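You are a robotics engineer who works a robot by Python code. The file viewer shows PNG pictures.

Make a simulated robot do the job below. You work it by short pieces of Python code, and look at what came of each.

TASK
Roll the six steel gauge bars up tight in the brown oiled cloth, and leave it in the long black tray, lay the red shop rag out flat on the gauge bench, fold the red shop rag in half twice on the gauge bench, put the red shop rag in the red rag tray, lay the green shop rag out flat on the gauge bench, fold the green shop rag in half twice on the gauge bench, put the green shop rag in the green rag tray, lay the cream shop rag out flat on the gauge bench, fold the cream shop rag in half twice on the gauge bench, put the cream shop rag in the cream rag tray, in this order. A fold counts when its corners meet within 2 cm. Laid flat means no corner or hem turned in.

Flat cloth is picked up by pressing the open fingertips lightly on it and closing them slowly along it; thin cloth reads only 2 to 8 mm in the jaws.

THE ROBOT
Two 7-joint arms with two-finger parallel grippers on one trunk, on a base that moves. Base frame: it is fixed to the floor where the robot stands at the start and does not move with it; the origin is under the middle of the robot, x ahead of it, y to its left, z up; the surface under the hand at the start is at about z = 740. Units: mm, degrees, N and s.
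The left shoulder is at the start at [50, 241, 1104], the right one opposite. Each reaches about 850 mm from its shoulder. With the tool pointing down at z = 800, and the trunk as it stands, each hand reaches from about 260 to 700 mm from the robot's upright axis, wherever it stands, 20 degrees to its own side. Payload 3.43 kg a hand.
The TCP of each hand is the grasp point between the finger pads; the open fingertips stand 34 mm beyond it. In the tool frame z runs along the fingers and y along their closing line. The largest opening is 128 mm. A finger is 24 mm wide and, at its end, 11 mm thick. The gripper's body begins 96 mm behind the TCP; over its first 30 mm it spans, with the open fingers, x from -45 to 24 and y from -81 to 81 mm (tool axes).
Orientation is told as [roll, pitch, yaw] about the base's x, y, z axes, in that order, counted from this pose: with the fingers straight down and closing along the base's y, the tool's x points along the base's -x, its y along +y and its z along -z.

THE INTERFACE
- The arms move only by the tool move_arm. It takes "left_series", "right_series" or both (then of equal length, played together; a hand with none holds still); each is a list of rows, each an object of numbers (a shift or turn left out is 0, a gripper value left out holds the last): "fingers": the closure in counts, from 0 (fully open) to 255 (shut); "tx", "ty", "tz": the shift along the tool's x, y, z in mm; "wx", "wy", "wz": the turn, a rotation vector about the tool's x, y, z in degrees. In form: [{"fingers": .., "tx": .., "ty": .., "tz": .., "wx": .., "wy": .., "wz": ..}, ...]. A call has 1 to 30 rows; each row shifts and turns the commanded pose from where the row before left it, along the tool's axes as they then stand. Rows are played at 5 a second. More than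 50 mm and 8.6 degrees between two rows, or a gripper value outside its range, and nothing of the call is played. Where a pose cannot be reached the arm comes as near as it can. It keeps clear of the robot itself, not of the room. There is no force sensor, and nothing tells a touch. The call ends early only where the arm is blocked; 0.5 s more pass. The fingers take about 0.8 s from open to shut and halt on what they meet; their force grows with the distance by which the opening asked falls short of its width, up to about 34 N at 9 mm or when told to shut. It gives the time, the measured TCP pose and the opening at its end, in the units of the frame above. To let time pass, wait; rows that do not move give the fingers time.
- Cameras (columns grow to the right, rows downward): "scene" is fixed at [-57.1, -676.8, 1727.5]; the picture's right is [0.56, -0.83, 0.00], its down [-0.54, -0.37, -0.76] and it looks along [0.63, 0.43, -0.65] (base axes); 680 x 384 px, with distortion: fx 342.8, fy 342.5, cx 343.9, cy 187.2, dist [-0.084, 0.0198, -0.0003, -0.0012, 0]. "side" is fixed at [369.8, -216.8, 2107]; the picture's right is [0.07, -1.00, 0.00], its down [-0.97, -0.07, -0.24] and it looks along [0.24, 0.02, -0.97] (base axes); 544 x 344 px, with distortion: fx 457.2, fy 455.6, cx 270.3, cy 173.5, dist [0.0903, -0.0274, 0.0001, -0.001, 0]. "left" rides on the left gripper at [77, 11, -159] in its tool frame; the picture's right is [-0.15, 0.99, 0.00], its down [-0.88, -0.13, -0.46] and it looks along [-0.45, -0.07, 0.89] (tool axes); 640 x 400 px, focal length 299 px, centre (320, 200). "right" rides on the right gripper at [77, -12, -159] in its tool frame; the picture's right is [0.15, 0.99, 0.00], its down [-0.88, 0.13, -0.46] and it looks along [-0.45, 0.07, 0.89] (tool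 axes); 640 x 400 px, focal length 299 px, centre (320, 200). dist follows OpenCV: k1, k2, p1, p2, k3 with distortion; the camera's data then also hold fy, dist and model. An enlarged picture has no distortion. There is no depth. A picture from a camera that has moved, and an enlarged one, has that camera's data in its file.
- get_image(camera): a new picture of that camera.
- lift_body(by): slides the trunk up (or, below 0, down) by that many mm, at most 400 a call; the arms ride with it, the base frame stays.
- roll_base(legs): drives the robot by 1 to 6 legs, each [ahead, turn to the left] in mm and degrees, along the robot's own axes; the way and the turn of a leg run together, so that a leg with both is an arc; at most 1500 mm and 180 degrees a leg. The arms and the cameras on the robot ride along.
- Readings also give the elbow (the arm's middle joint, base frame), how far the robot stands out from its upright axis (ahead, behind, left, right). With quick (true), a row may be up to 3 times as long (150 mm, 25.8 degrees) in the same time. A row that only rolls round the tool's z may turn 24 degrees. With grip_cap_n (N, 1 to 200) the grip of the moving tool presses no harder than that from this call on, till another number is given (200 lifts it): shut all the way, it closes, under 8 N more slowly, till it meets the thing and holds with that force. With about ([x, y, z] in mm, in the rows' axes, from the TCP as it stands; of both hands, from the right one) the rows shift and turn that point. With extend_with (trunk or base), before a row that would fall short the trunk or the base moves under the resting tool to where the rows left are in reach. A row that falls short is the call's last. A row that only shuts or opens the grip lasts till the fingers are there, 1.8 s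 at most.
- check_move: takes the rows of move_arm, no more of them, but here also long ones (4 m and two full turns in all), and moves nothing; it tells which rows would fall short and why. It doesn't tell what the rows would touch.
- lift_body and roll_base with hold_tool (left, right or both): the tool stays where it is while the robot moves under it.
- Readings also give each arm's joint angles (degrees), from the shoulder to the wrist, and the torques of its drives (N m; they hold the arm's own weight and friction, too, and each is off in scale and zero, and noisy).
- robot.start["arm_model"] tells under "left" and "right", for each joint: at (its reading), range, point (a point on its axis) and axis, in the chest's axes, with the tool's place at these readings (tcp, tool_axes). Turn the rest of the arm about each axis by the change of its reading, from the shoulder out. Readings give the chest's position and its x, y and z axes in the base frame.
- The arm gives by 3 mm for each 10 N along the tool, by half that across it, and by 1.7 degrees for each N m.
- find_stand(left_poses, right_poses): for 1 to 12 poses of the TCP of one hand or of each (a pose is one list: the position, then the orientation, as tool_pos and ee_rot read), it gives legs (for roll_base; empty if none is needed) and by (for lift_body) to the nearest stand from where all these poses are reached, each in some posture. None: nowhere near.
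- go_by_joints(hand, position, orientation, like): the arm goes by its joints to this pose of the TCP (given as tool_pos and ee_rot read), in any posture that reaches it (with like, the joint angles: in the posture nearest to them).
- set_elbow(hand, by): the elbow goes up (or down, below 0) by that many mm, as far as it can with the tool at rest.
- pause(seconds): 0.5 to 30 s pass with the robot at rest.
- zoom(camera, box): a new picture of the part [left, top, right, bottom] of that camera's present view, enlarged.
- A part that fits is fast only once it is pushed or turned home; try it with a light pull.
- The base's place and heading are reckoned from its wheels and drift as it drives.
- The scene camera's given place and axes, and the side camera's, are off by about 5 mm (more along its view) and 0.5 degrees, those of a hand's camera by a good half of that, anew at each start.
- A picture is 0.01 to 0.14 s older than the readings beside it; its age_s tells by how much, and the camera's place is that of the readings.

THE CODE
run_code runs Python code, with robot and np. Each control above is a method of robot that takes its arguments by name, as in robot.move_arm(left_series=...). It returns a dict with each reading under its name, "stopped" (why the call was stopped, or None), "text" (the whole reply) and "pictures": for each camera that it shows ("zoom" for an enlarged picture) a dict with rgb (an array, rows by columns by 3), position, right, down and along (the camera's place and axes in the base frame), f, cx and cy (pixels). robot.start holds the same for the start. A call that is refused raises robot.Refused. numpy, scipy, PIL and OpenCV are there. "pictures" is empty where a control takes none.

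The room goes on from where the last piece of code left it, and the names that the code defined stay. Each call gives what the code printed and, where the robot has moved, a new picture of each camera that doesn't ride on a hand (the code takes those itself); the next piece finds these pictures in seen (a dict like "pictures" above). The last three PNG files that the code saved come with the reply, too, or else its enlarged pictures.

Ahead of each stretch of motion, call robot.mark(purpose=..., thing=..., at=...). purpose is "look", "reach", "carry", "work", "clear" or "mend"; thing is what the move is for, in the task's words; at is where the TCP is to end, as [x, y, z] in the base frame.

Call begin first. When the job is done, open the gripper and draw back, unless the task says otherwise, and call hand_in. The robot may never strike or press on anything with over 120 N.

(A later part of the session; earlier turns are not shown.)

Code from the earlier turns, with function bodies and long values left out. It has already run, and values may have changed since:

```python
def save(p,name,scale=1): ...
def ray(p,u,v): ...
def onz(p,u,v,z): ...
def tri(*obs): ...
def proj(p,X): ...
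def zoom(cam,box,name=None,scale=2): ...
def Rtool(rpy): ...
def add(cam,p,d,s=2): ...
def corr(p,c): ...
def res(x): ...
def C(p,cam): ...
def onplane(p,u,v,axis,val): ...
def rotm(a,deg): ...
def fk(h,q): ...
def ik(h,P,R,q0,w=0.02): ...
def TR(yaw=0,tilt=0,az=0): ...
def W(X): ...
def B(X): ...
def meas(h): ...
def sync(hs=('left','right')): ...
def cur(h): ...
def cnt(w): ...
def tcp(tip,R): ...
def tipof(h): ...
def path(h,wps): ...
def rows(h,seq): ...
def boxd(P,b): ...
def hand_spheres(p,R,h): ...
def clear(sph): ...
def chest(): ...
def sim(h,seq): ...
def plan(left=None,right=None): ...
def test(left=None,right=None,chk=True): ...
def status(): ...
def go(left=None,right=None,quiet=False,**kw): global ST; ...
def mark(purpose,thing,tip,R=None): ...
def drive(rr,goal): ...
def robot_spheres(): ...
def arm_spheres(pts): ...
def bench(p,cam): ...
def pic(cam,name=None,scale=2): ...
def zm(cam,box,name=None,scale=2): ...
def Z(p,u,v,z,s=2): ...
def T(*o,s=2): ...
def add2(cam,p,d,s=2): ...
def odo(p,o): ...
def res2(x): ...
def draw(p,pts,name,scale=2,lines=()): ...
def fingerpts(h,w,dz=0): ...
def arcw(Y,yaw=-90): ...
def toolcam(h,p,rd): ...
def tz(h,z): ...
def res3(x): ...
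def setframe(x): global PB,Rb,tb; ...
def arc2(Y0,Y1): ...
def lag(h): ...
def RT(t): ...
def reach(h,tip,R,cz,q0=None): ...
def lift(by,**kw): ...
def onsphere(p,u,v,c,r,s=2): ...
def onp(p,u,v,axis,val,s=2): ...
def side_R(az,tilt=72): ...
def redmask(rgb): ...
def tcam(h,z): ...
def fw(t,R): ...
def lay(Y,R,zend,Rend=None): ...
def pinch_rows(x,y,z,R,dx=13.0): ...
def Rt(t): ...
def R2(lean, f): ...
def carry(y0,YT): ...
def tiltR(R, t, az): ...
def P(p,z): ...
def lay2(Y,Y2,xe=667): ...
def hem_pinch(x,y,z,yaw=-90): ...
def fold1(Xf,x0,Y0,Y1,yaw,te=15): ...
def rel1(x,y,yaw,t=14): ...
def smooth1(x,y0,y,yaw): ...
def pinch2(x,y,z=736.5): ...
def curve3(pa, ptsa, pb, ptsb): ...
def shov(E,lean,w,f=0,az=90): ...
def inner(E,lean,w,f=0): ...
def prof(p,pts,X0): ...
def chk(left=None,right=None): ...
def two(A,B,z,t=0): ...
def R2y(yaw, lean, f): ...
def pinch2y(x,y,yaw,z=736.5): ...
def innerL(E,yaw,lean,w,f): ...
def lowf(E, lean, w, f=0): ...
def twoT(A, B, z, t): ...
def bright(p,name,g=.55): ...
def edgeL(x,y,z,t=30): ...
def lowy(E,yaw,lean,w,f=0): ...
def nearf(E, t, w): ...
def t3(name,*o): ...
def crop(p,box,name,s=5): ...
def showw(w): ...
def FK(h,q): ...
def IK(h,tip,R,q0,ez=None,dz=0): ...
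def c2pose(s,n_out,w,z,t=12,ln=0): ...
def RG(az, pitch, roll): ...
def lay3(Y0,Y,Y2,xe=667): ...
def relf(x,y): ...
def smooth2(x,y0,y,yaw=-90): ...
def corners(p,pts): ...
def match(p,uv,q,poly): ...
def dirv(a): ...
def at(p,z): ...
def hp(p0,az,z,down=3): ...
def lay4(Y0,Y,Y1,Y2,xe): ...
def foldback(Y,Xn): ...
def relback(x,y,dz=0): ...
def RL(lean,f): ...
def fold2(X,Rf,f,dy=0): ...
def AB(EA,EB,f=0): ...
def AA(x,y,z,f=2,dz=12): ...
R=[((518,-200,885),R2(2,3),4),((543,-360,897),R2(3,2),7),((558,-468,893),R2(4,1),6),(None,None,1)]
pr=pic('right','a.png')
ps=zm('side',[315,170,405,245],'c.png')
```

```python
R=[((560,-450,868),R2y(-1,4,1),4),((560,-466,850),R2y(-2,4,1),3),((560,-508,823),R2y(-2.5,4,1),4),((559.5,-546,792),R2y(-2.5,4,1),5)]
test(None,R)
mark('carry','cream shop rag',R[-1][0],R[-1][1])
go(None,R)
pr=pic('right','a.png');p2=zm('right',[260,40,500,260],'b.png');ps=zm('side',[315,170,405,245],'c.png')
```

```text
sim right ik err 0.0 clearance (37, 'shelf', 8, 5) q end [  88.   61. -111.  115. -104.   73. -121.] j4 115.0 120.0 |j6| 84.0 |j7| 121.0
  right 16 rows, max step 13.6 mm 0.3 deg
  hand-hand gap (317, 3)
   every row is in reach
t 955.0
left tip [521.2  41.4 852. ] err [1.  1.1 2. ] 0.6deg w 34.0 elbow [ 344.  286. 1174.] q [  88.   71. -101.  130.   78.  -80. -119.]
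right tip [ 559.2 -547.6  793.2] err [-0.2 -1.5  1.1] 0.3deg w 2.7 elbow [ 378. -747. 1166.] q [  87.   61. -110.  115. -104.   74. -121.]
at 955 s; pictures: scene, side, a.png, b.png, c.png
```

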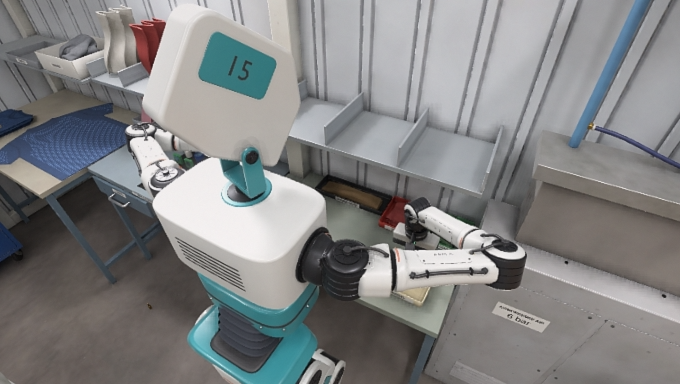

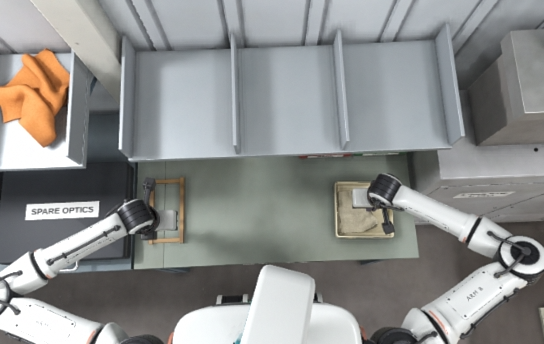

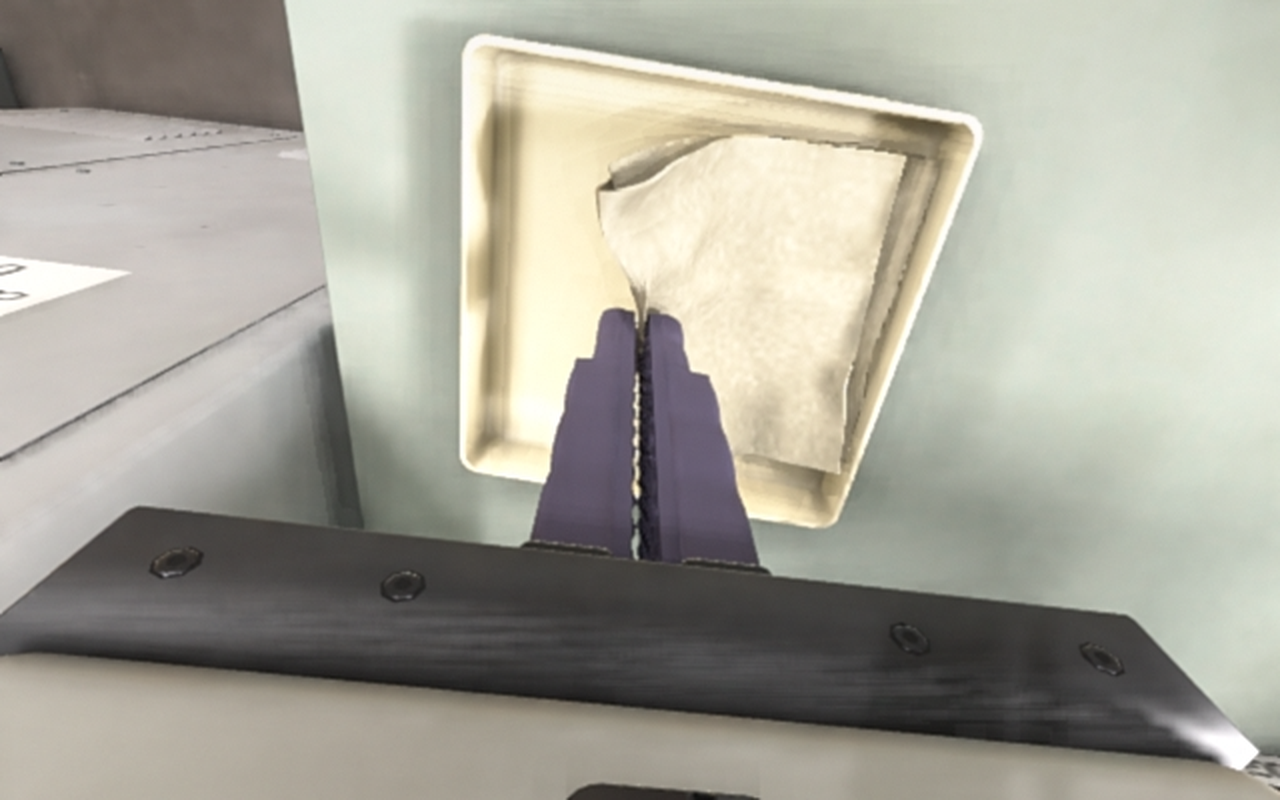

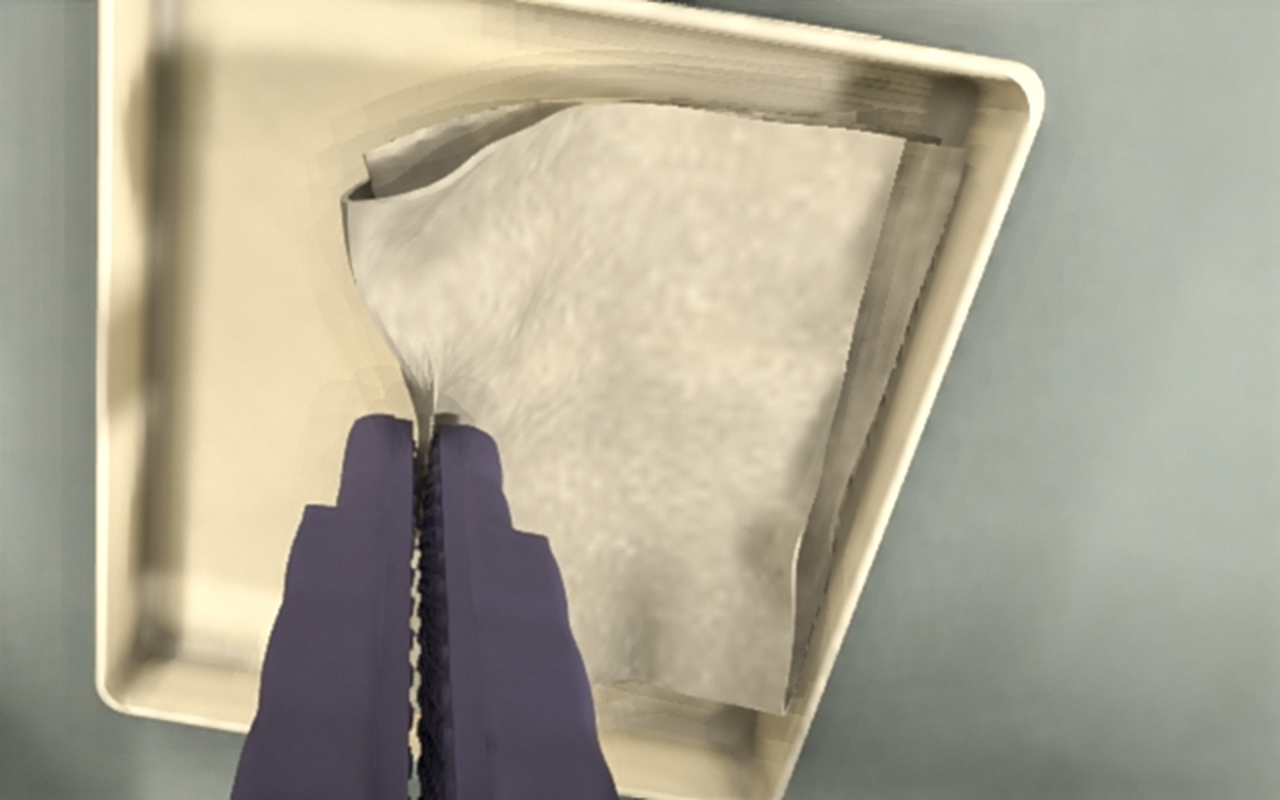

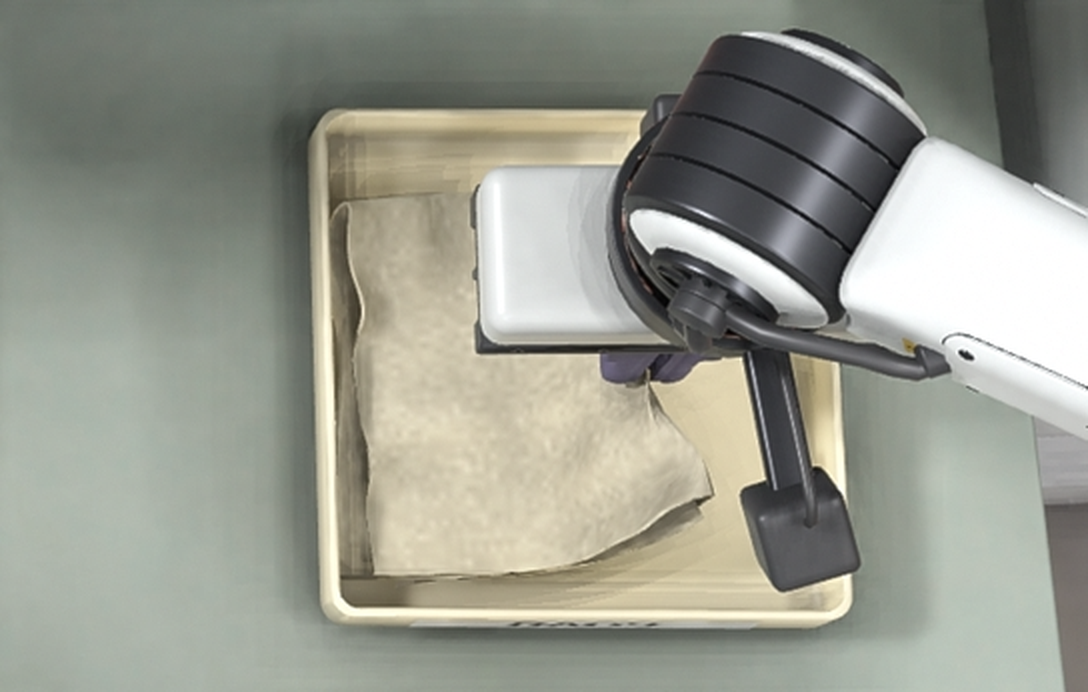

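```python
corners(p2,{'L4':(907,140,753),'L3':(962,150,753),'far':(785,713,757)})
R=[((560,-568,768),R2y(-2.5,3,1),4),((560.5,-577,754),R2y(-2.5,2,1),3),(None,None,1)]
test(None,R)
mark('carry','cream shop rag',R[1][0],R[1][1])
go(None,R)
pr=pic('right','a.png');p2=zm('right',[280,30,540,260],'b.png');ps=zm('side',[325,175,405,245],'c.png')
```

```text
L4 [ 493.  -461.2  753. ] L3 [ 493.6 -450.5  753. ] far [ 622.4 -452.6  757. ] 
 sim right ik err 0.0 clearance (41, 'compr', 10, 6) q end [  83.   65. -112.  110. -106.   66. -128.] j4 110.0 114.0 |j6| 72.0 |j7| 128.0
  right 8 rows, max step 9.6 mm 0.3 deg
  hand-hand gap (423, 0)
   every row is in reach
t 957.2
left tip [521.   41.3 852.1] err [0.9 1.  2.1] 0.6deg w 34.0 elbow [ 343.  284. 1174.] q [  88.   70. -101.  130.   78.  -79. -119.]
right tip [ 559.7 -578.4  755.9] err [-0.7 -1.4  1.9] 0.1deg w 2.7 elbow [ 360. -755. 1161.] q [  83.   65. -112.  109. -105.   66. -129.]
at 957 s; pictures: scene, side, a.png, b.png, c.png
```

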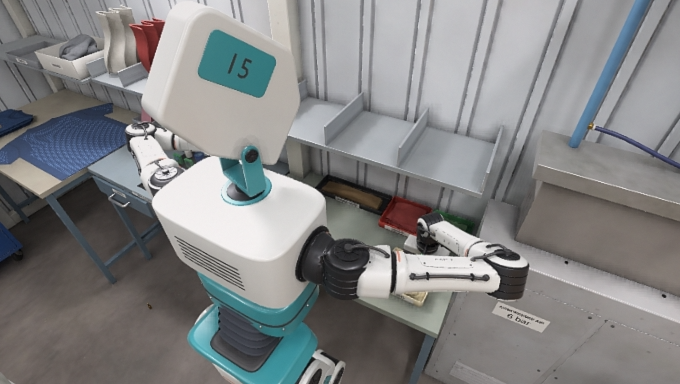

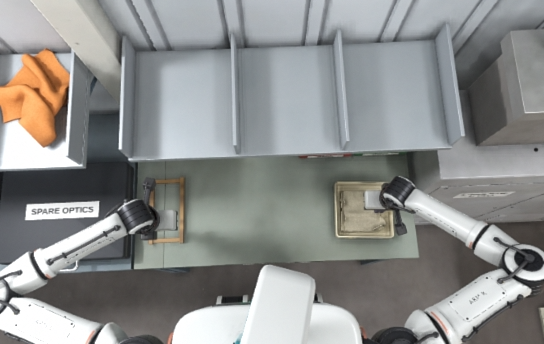

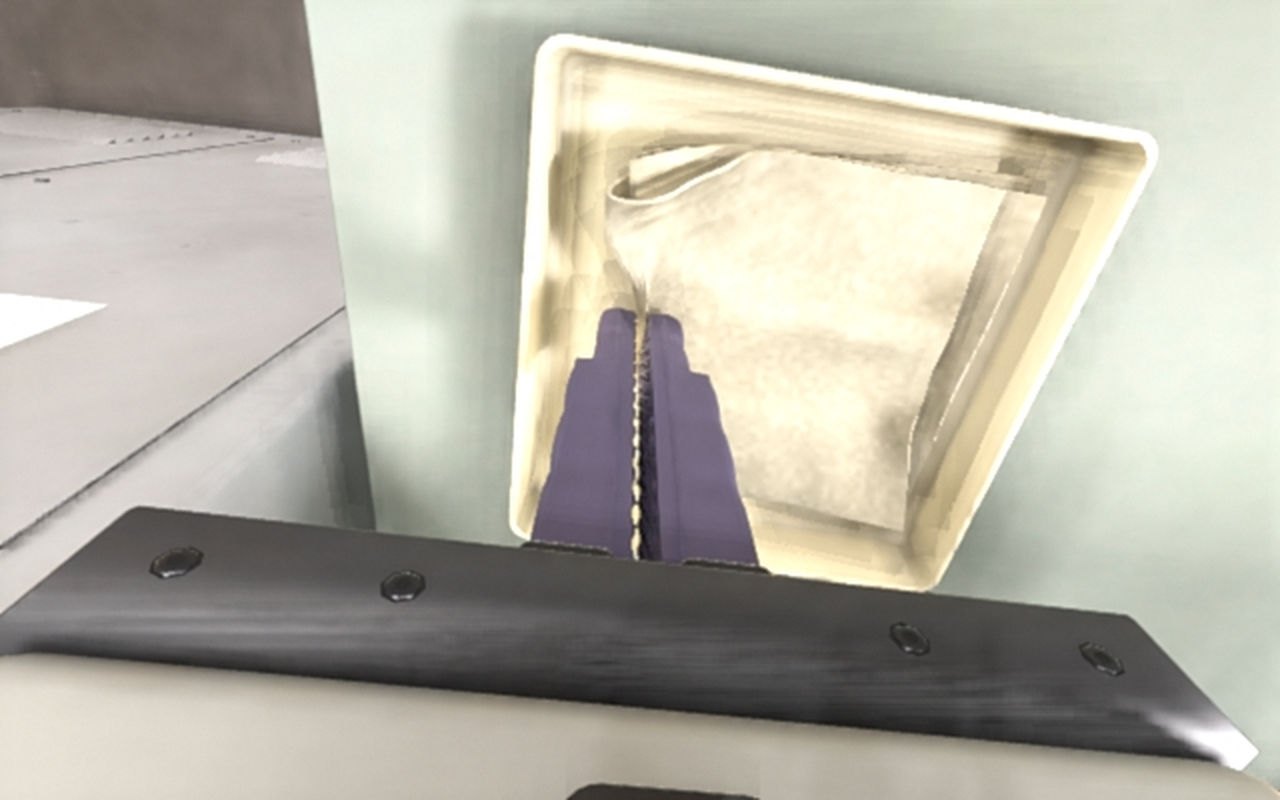

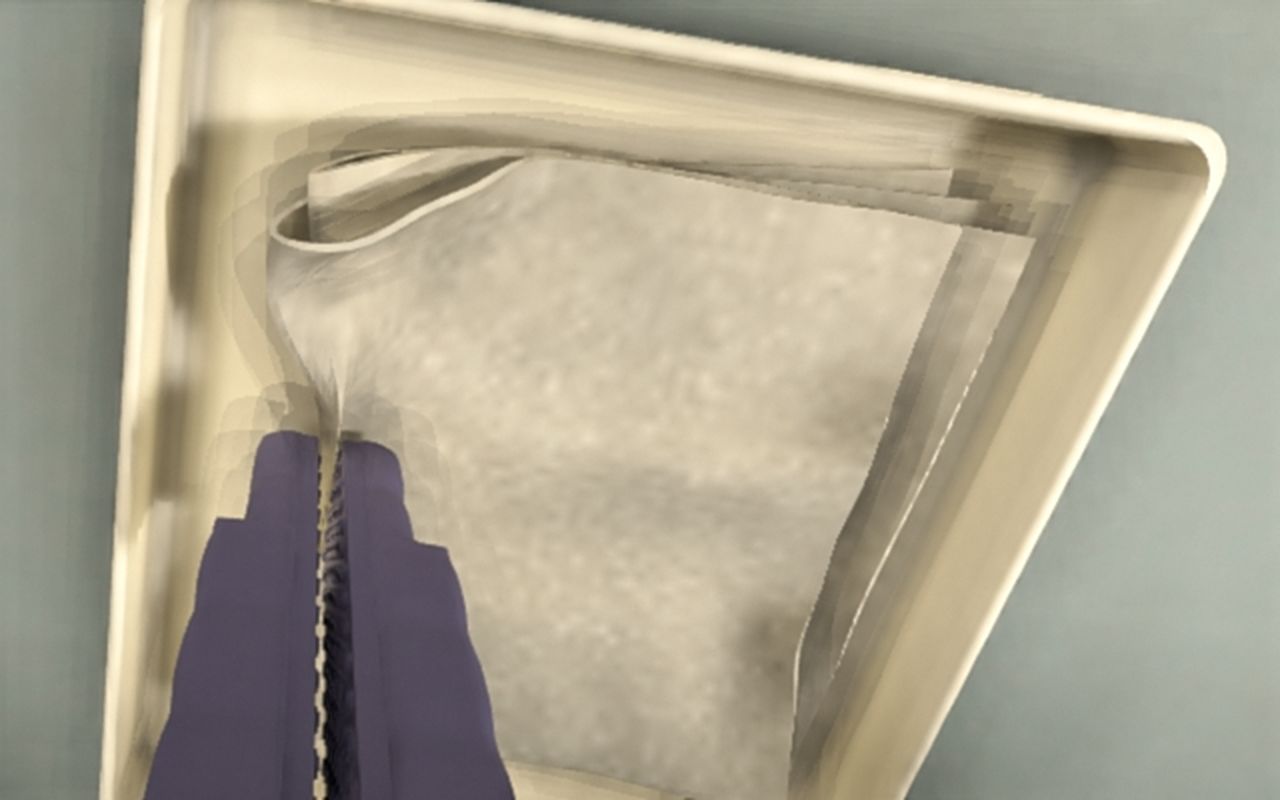

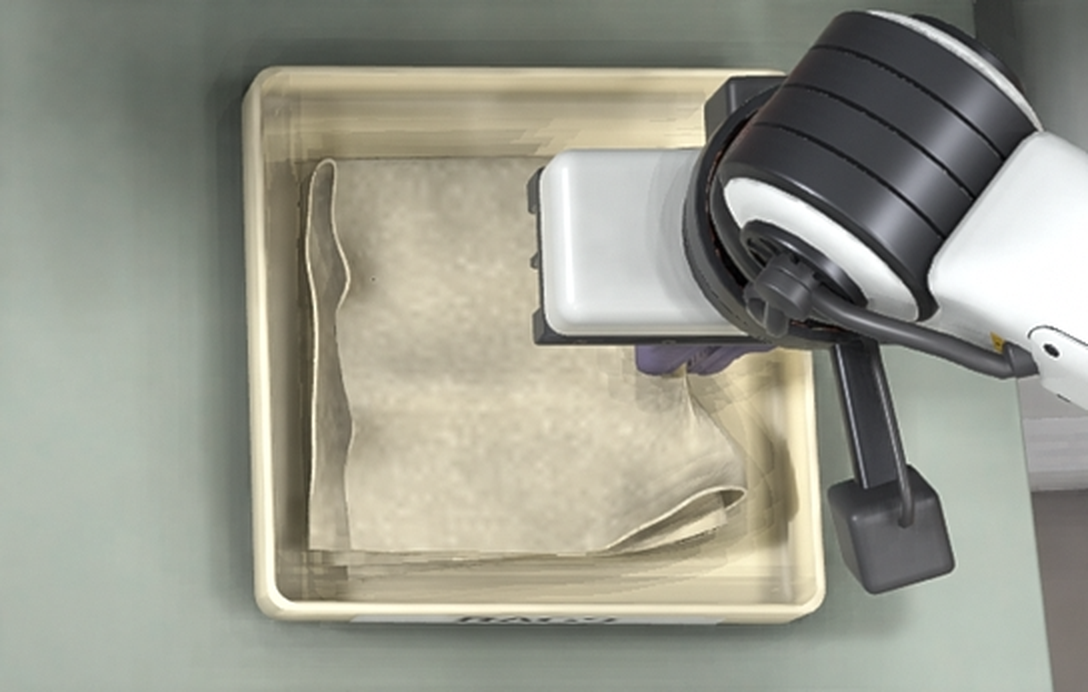

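```python
corners(p2,{'L1':(950,170,745),'L2':(980,200,748),'L3':(1033,239,752),'L4':(962,228,753)})
p3=zm('right',[470,65,550,125],'a.png');p4=zm('right',[410,220,490,280],'b.png');p5=zm('side',[340,182,365,240],'c.png')
```

```text
L1 [ 493.3 -474.8  745. ] L2 [ 497.3 -469.3  748. ] L3 [ 502.3 -460.1  752. ] L4 [ 501.7 -473.4  753. ]
at 957 s; pictures: a.png, b.png, c.png
```

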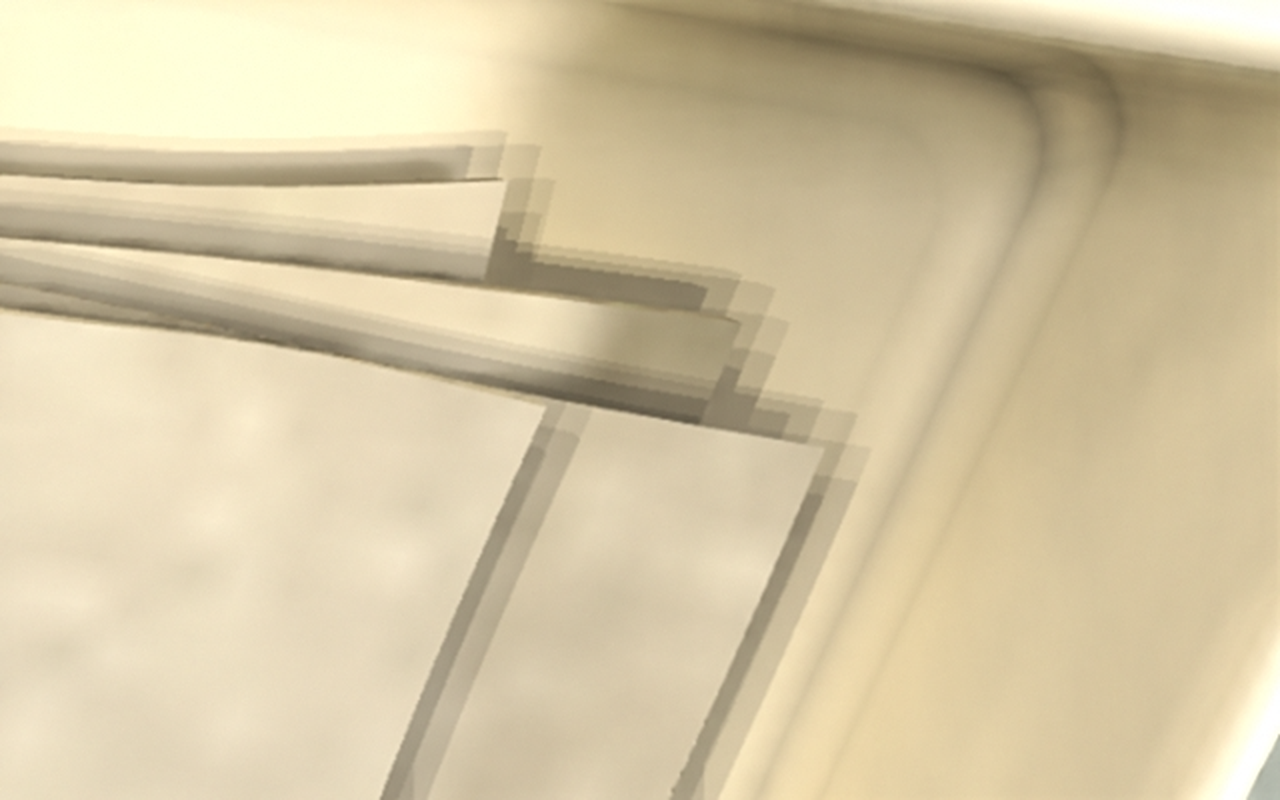

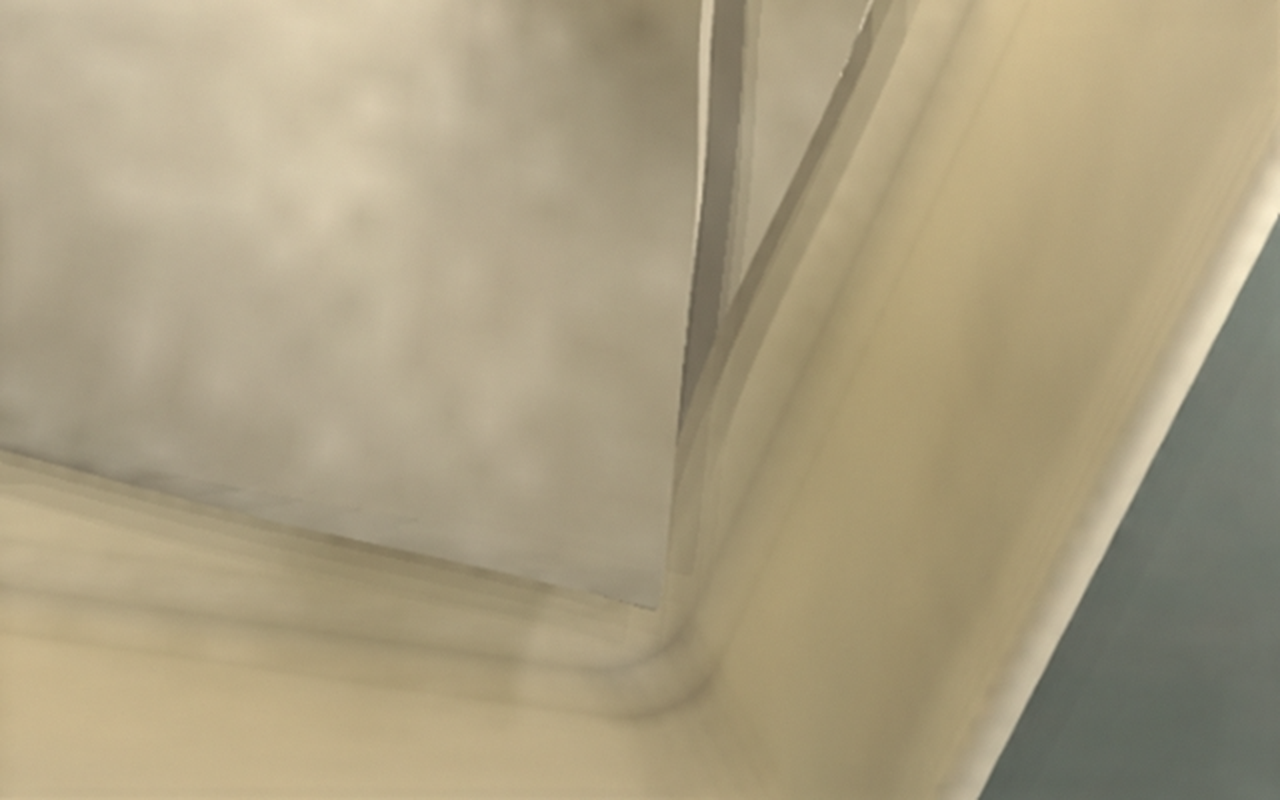

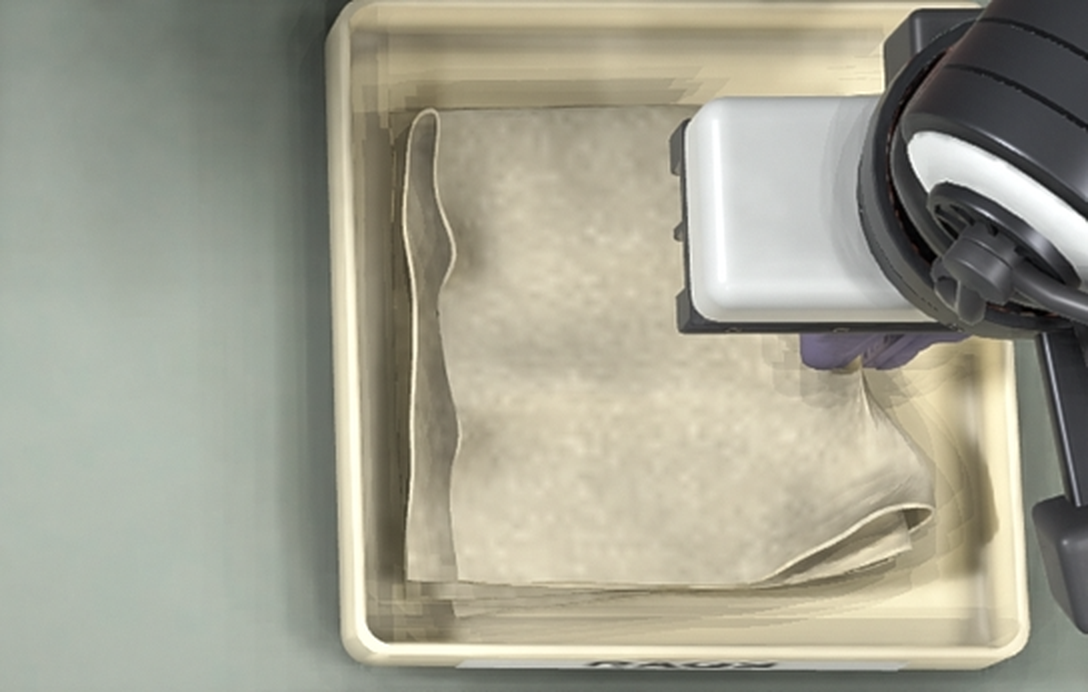

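```python
corners(p3,{'L1':(502,180,745),'L2':(740,322,748),'L3':(825,447,752),'L4':(546,406,754)})
R=[((560.5,-578,751.5),R2y(-2.5,2,1),1),((560.5,-583,752),R2y(-2.5,2,1),3,[10,19,19]),(None,None,1),((560.5,-583,795),R2y(-2.5,3,2),5)]
test(None,R)
mark('clear','cream shop rag',R[-1][0],R[-1][1])
go(None,R)
pr=pic('right','a.png');p2=zm('right',[260,20,540,250],'b.png');ps=zm('side',[325,175,405,245],'c.png')
```

```text
L1 [ 493.  -474.5  745. ] L2 [ 497.7 -463.2  748. ] L3 [ 502.2 -459.6  752. ] L4 [ 501.6 -473.7  754. ] 
 sim right ik err 0.0 clearance (35, 'compr', 10, 3) q end [  88.   68. -110.  114. -104.   71. -129.] j4 109.0 114.0 |j6| 71.0 |j7| 130.0
  right 10 rows, max step 12.1 mm 0.3 deg
  hand-hand gap (455, 9)
   every row is in reach
t 959.5
left tip [521.1  41.4 852. ] err [0.9 1.1 2. ] 0.6deg w 34.0 elbow [ 343.  284. 1174.] q [  88.   70. -101.  130.   78.  -79. -119.]
right tip [ 561.2 -584.5  795.9] err [ 0.8 -1.3  0.9] 0.3deg w 18.9 elbow [ 349. -760. 1171.] q [  87.   68. -110.  114. -104.   72. -129.]
at 960 s; pictures: scene, side, a.png, b.png, c.png
```

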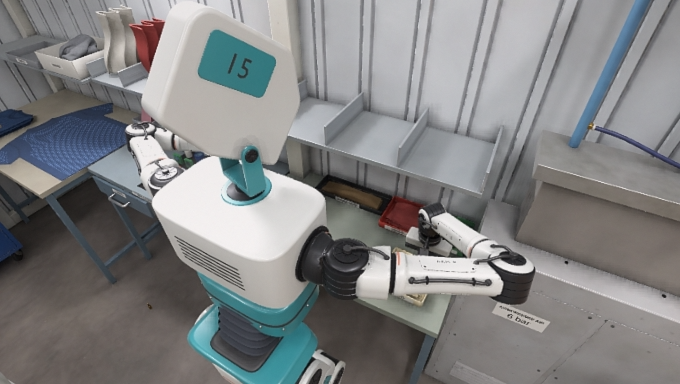

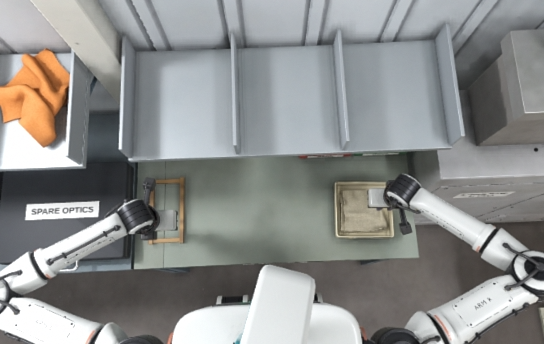

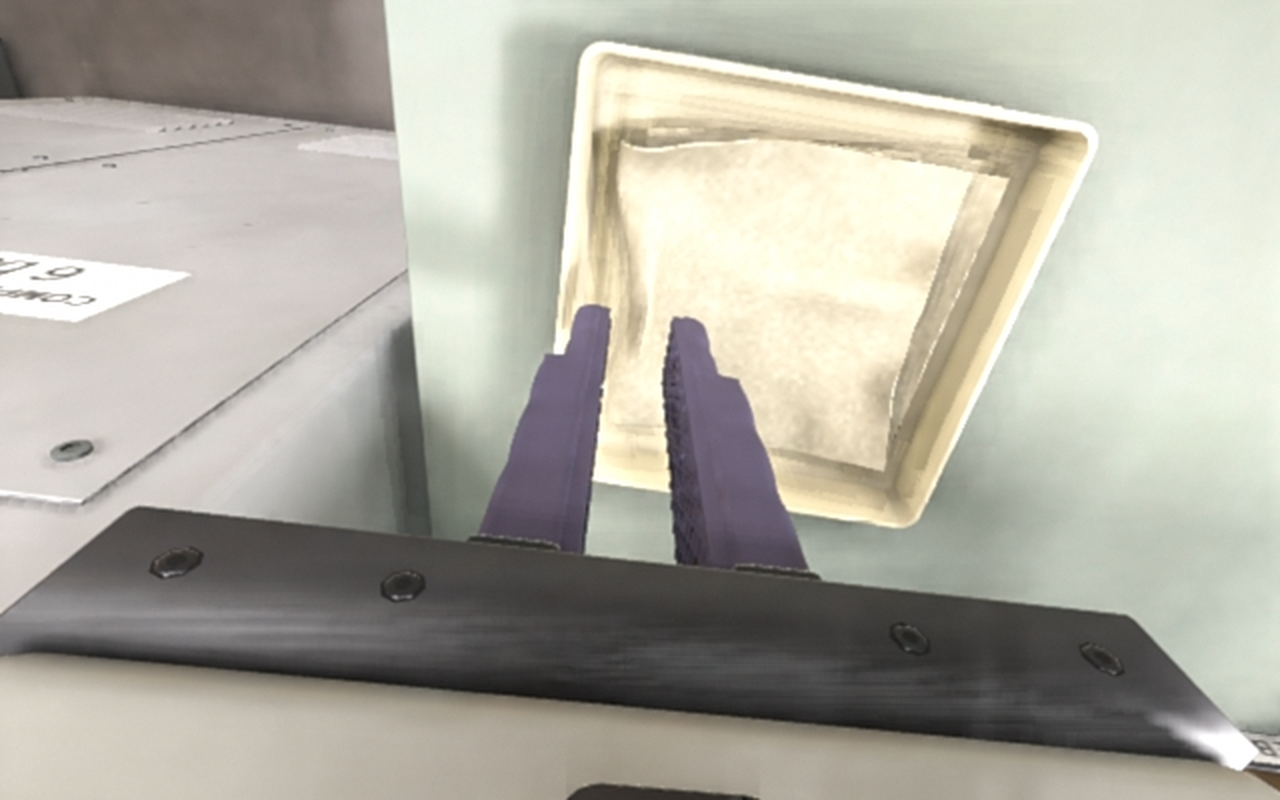

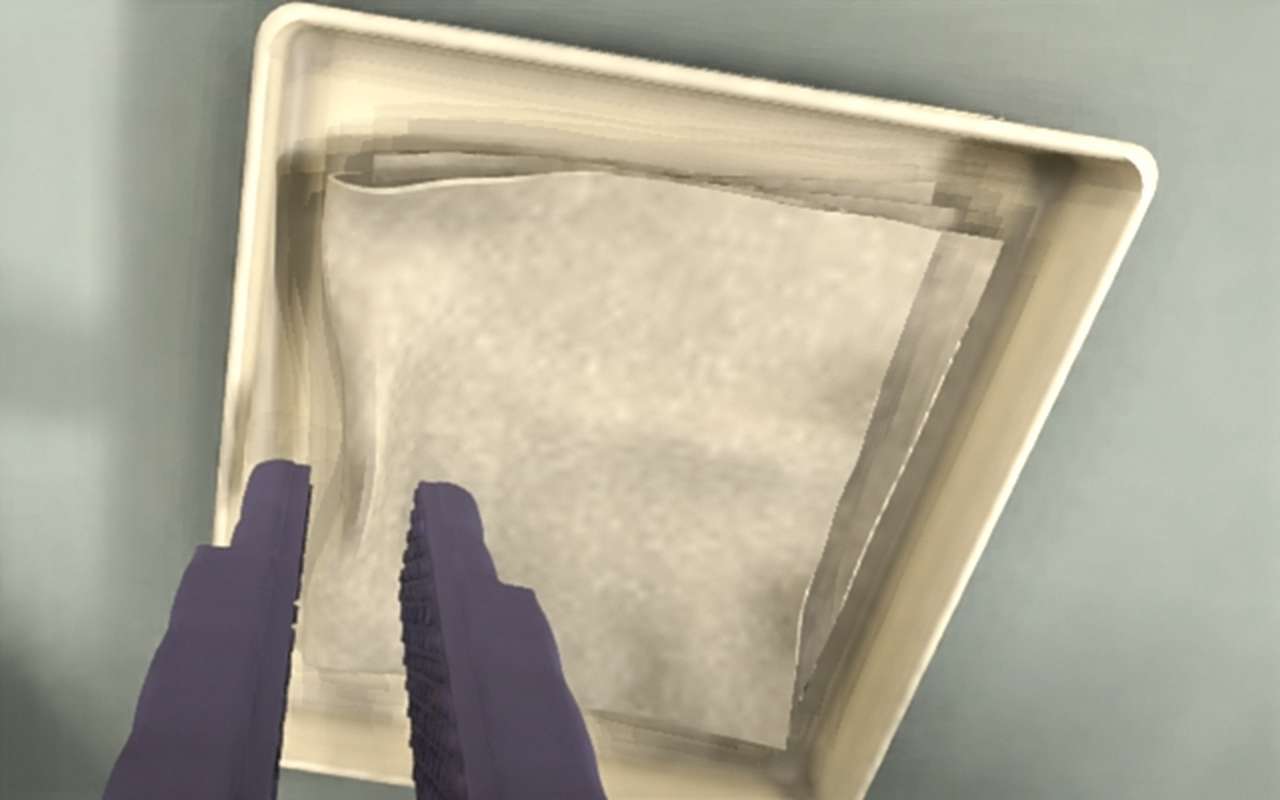

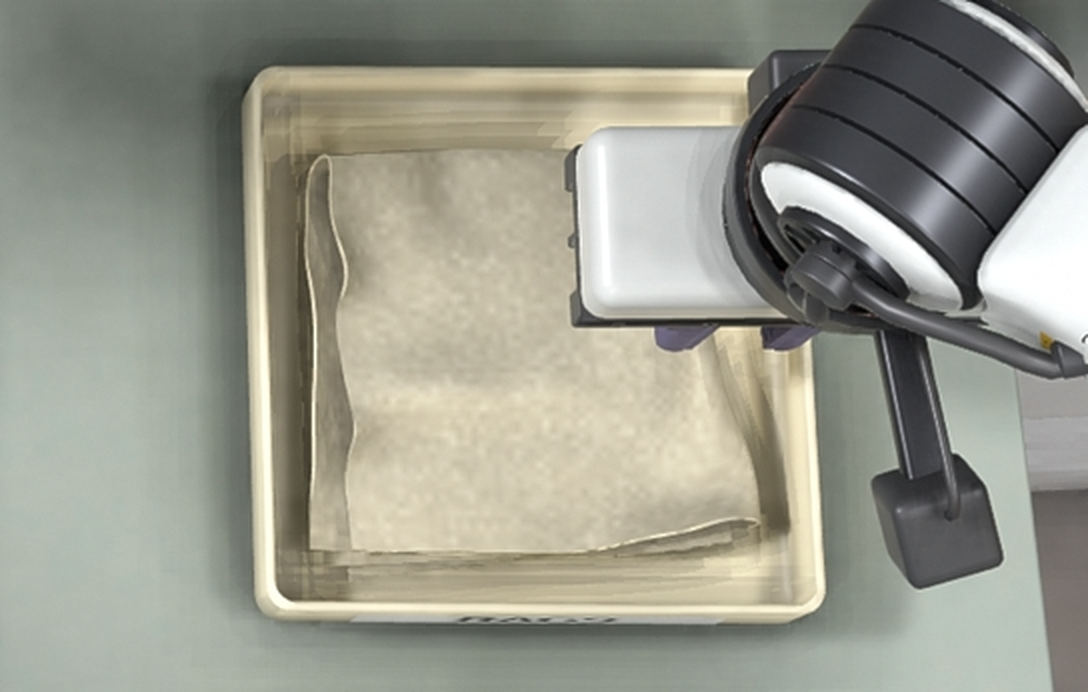

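```python
Rq=R2y(-2.5,0,0)
R=[((560,-560,785),Rq,3),((560,-553,762),Rq,3),((560,-568,757),Rq,3),((560,-571,746),Rq,3),(None,None,1)]
test(None,R)
mark('work','cream shop rag',R[3][0],Rq)
go(None,R)
pr=pic('right','a.png');p2=zm('right',[240,20,540,250],'b.png');ps=zm('side',[325,175,405,245],'c.png')
```

```text
sim right ik err 0.0 clearance (42, 'compr', 10, 0) q end [  81.   64. -111.  108. -104.   64. -131.] j4 108.0 113.0 |j6| 71.0 |j7| 131.0
  right 13 rows, max step 9.8 mm 1.2 deg
  hand-hand gap (437, 4)
   every row is in reach
t 962.3
left tip [521.   41.5 852. ] err [0.8 1.2 2. ] 0.6deg w 34.0 elbow [ 343.  284. 1174.] q [  88.   70. -101.  130.   78.  -79. -119.]
right tip [ 560.1 -570.7  748. ] err [0.2 0.3 2. ] 0.1deg w 18.9 elbow [ 363. -753. 1150.] q [  81.   64. -110.  108. -104.   64. -131.]
at 962 s; pictures: scene, side, a.png, b.png, c.png
```

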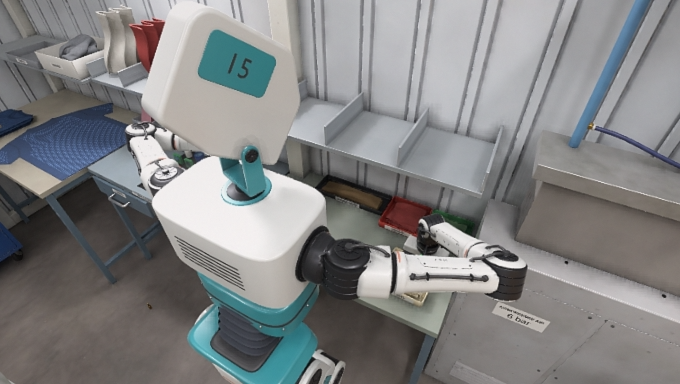

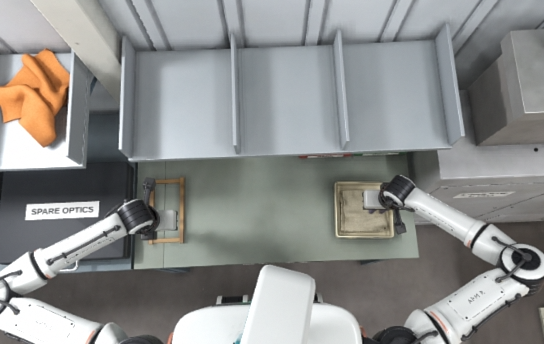

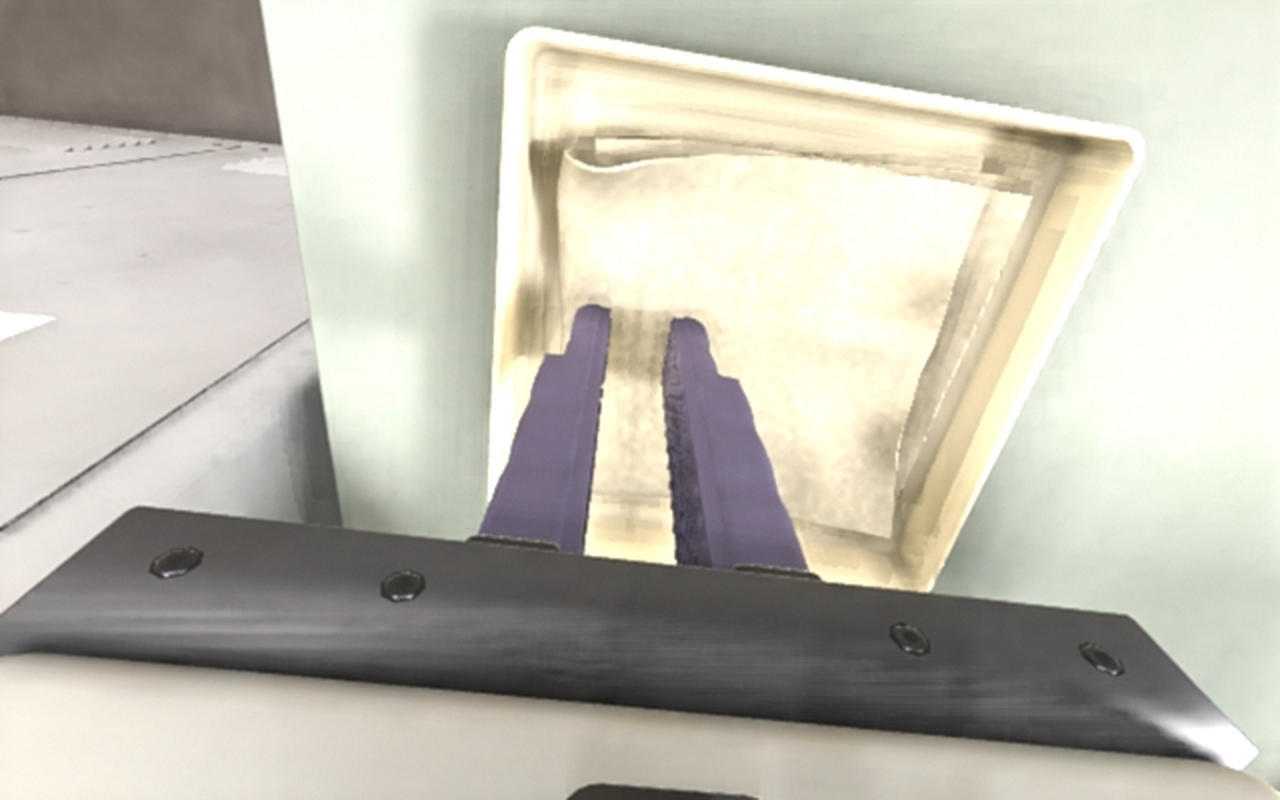

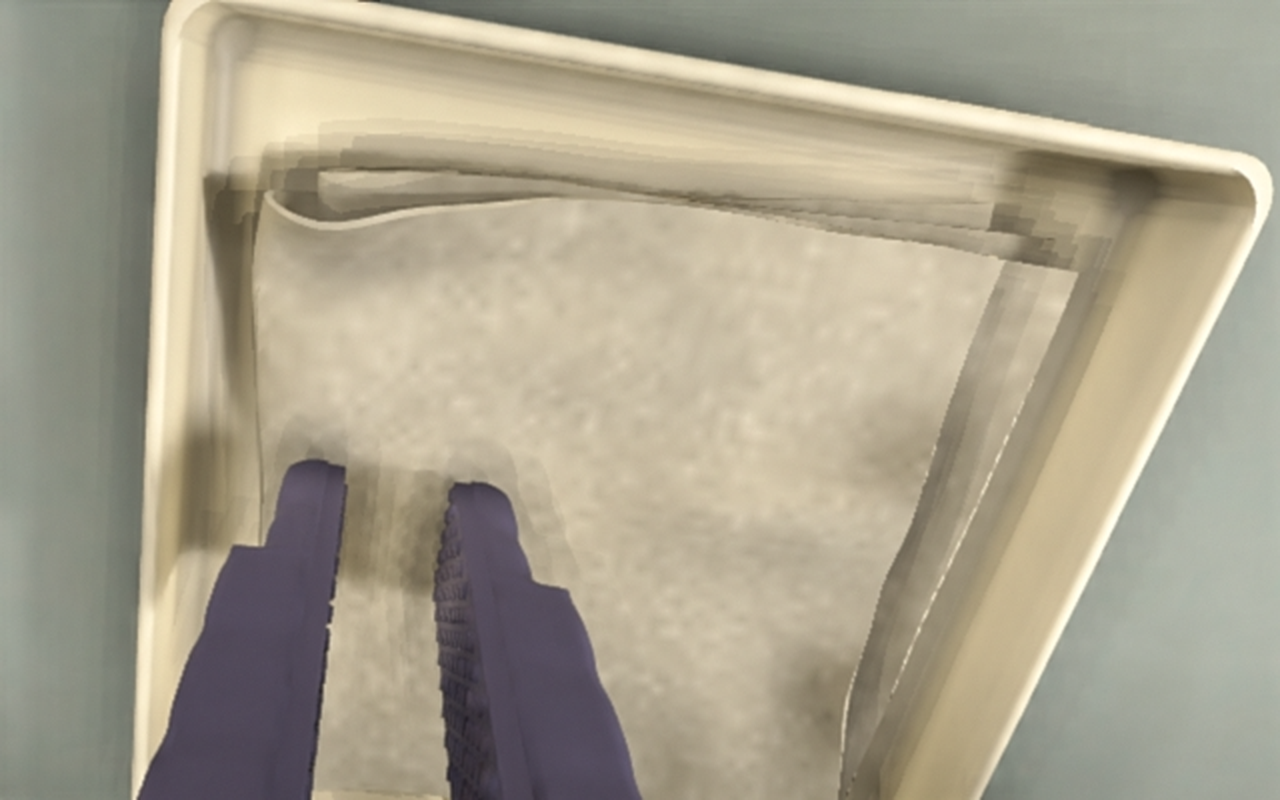

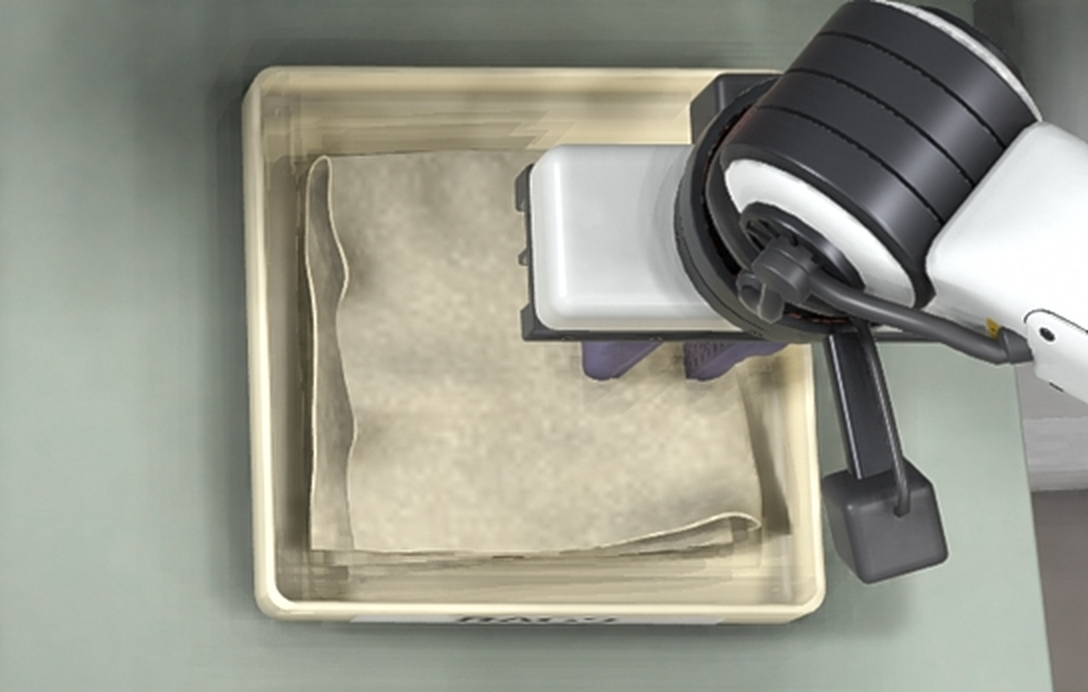

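```python
p3b=zm('right',[460,65,540,125],'a.png');p5=zm('side',[341,225,353,234],'b.png');p6=zm('side',[341,187,353,196],'c.png')
```

```text
at 962 s; pictures: a.png, b.png, c.png
```

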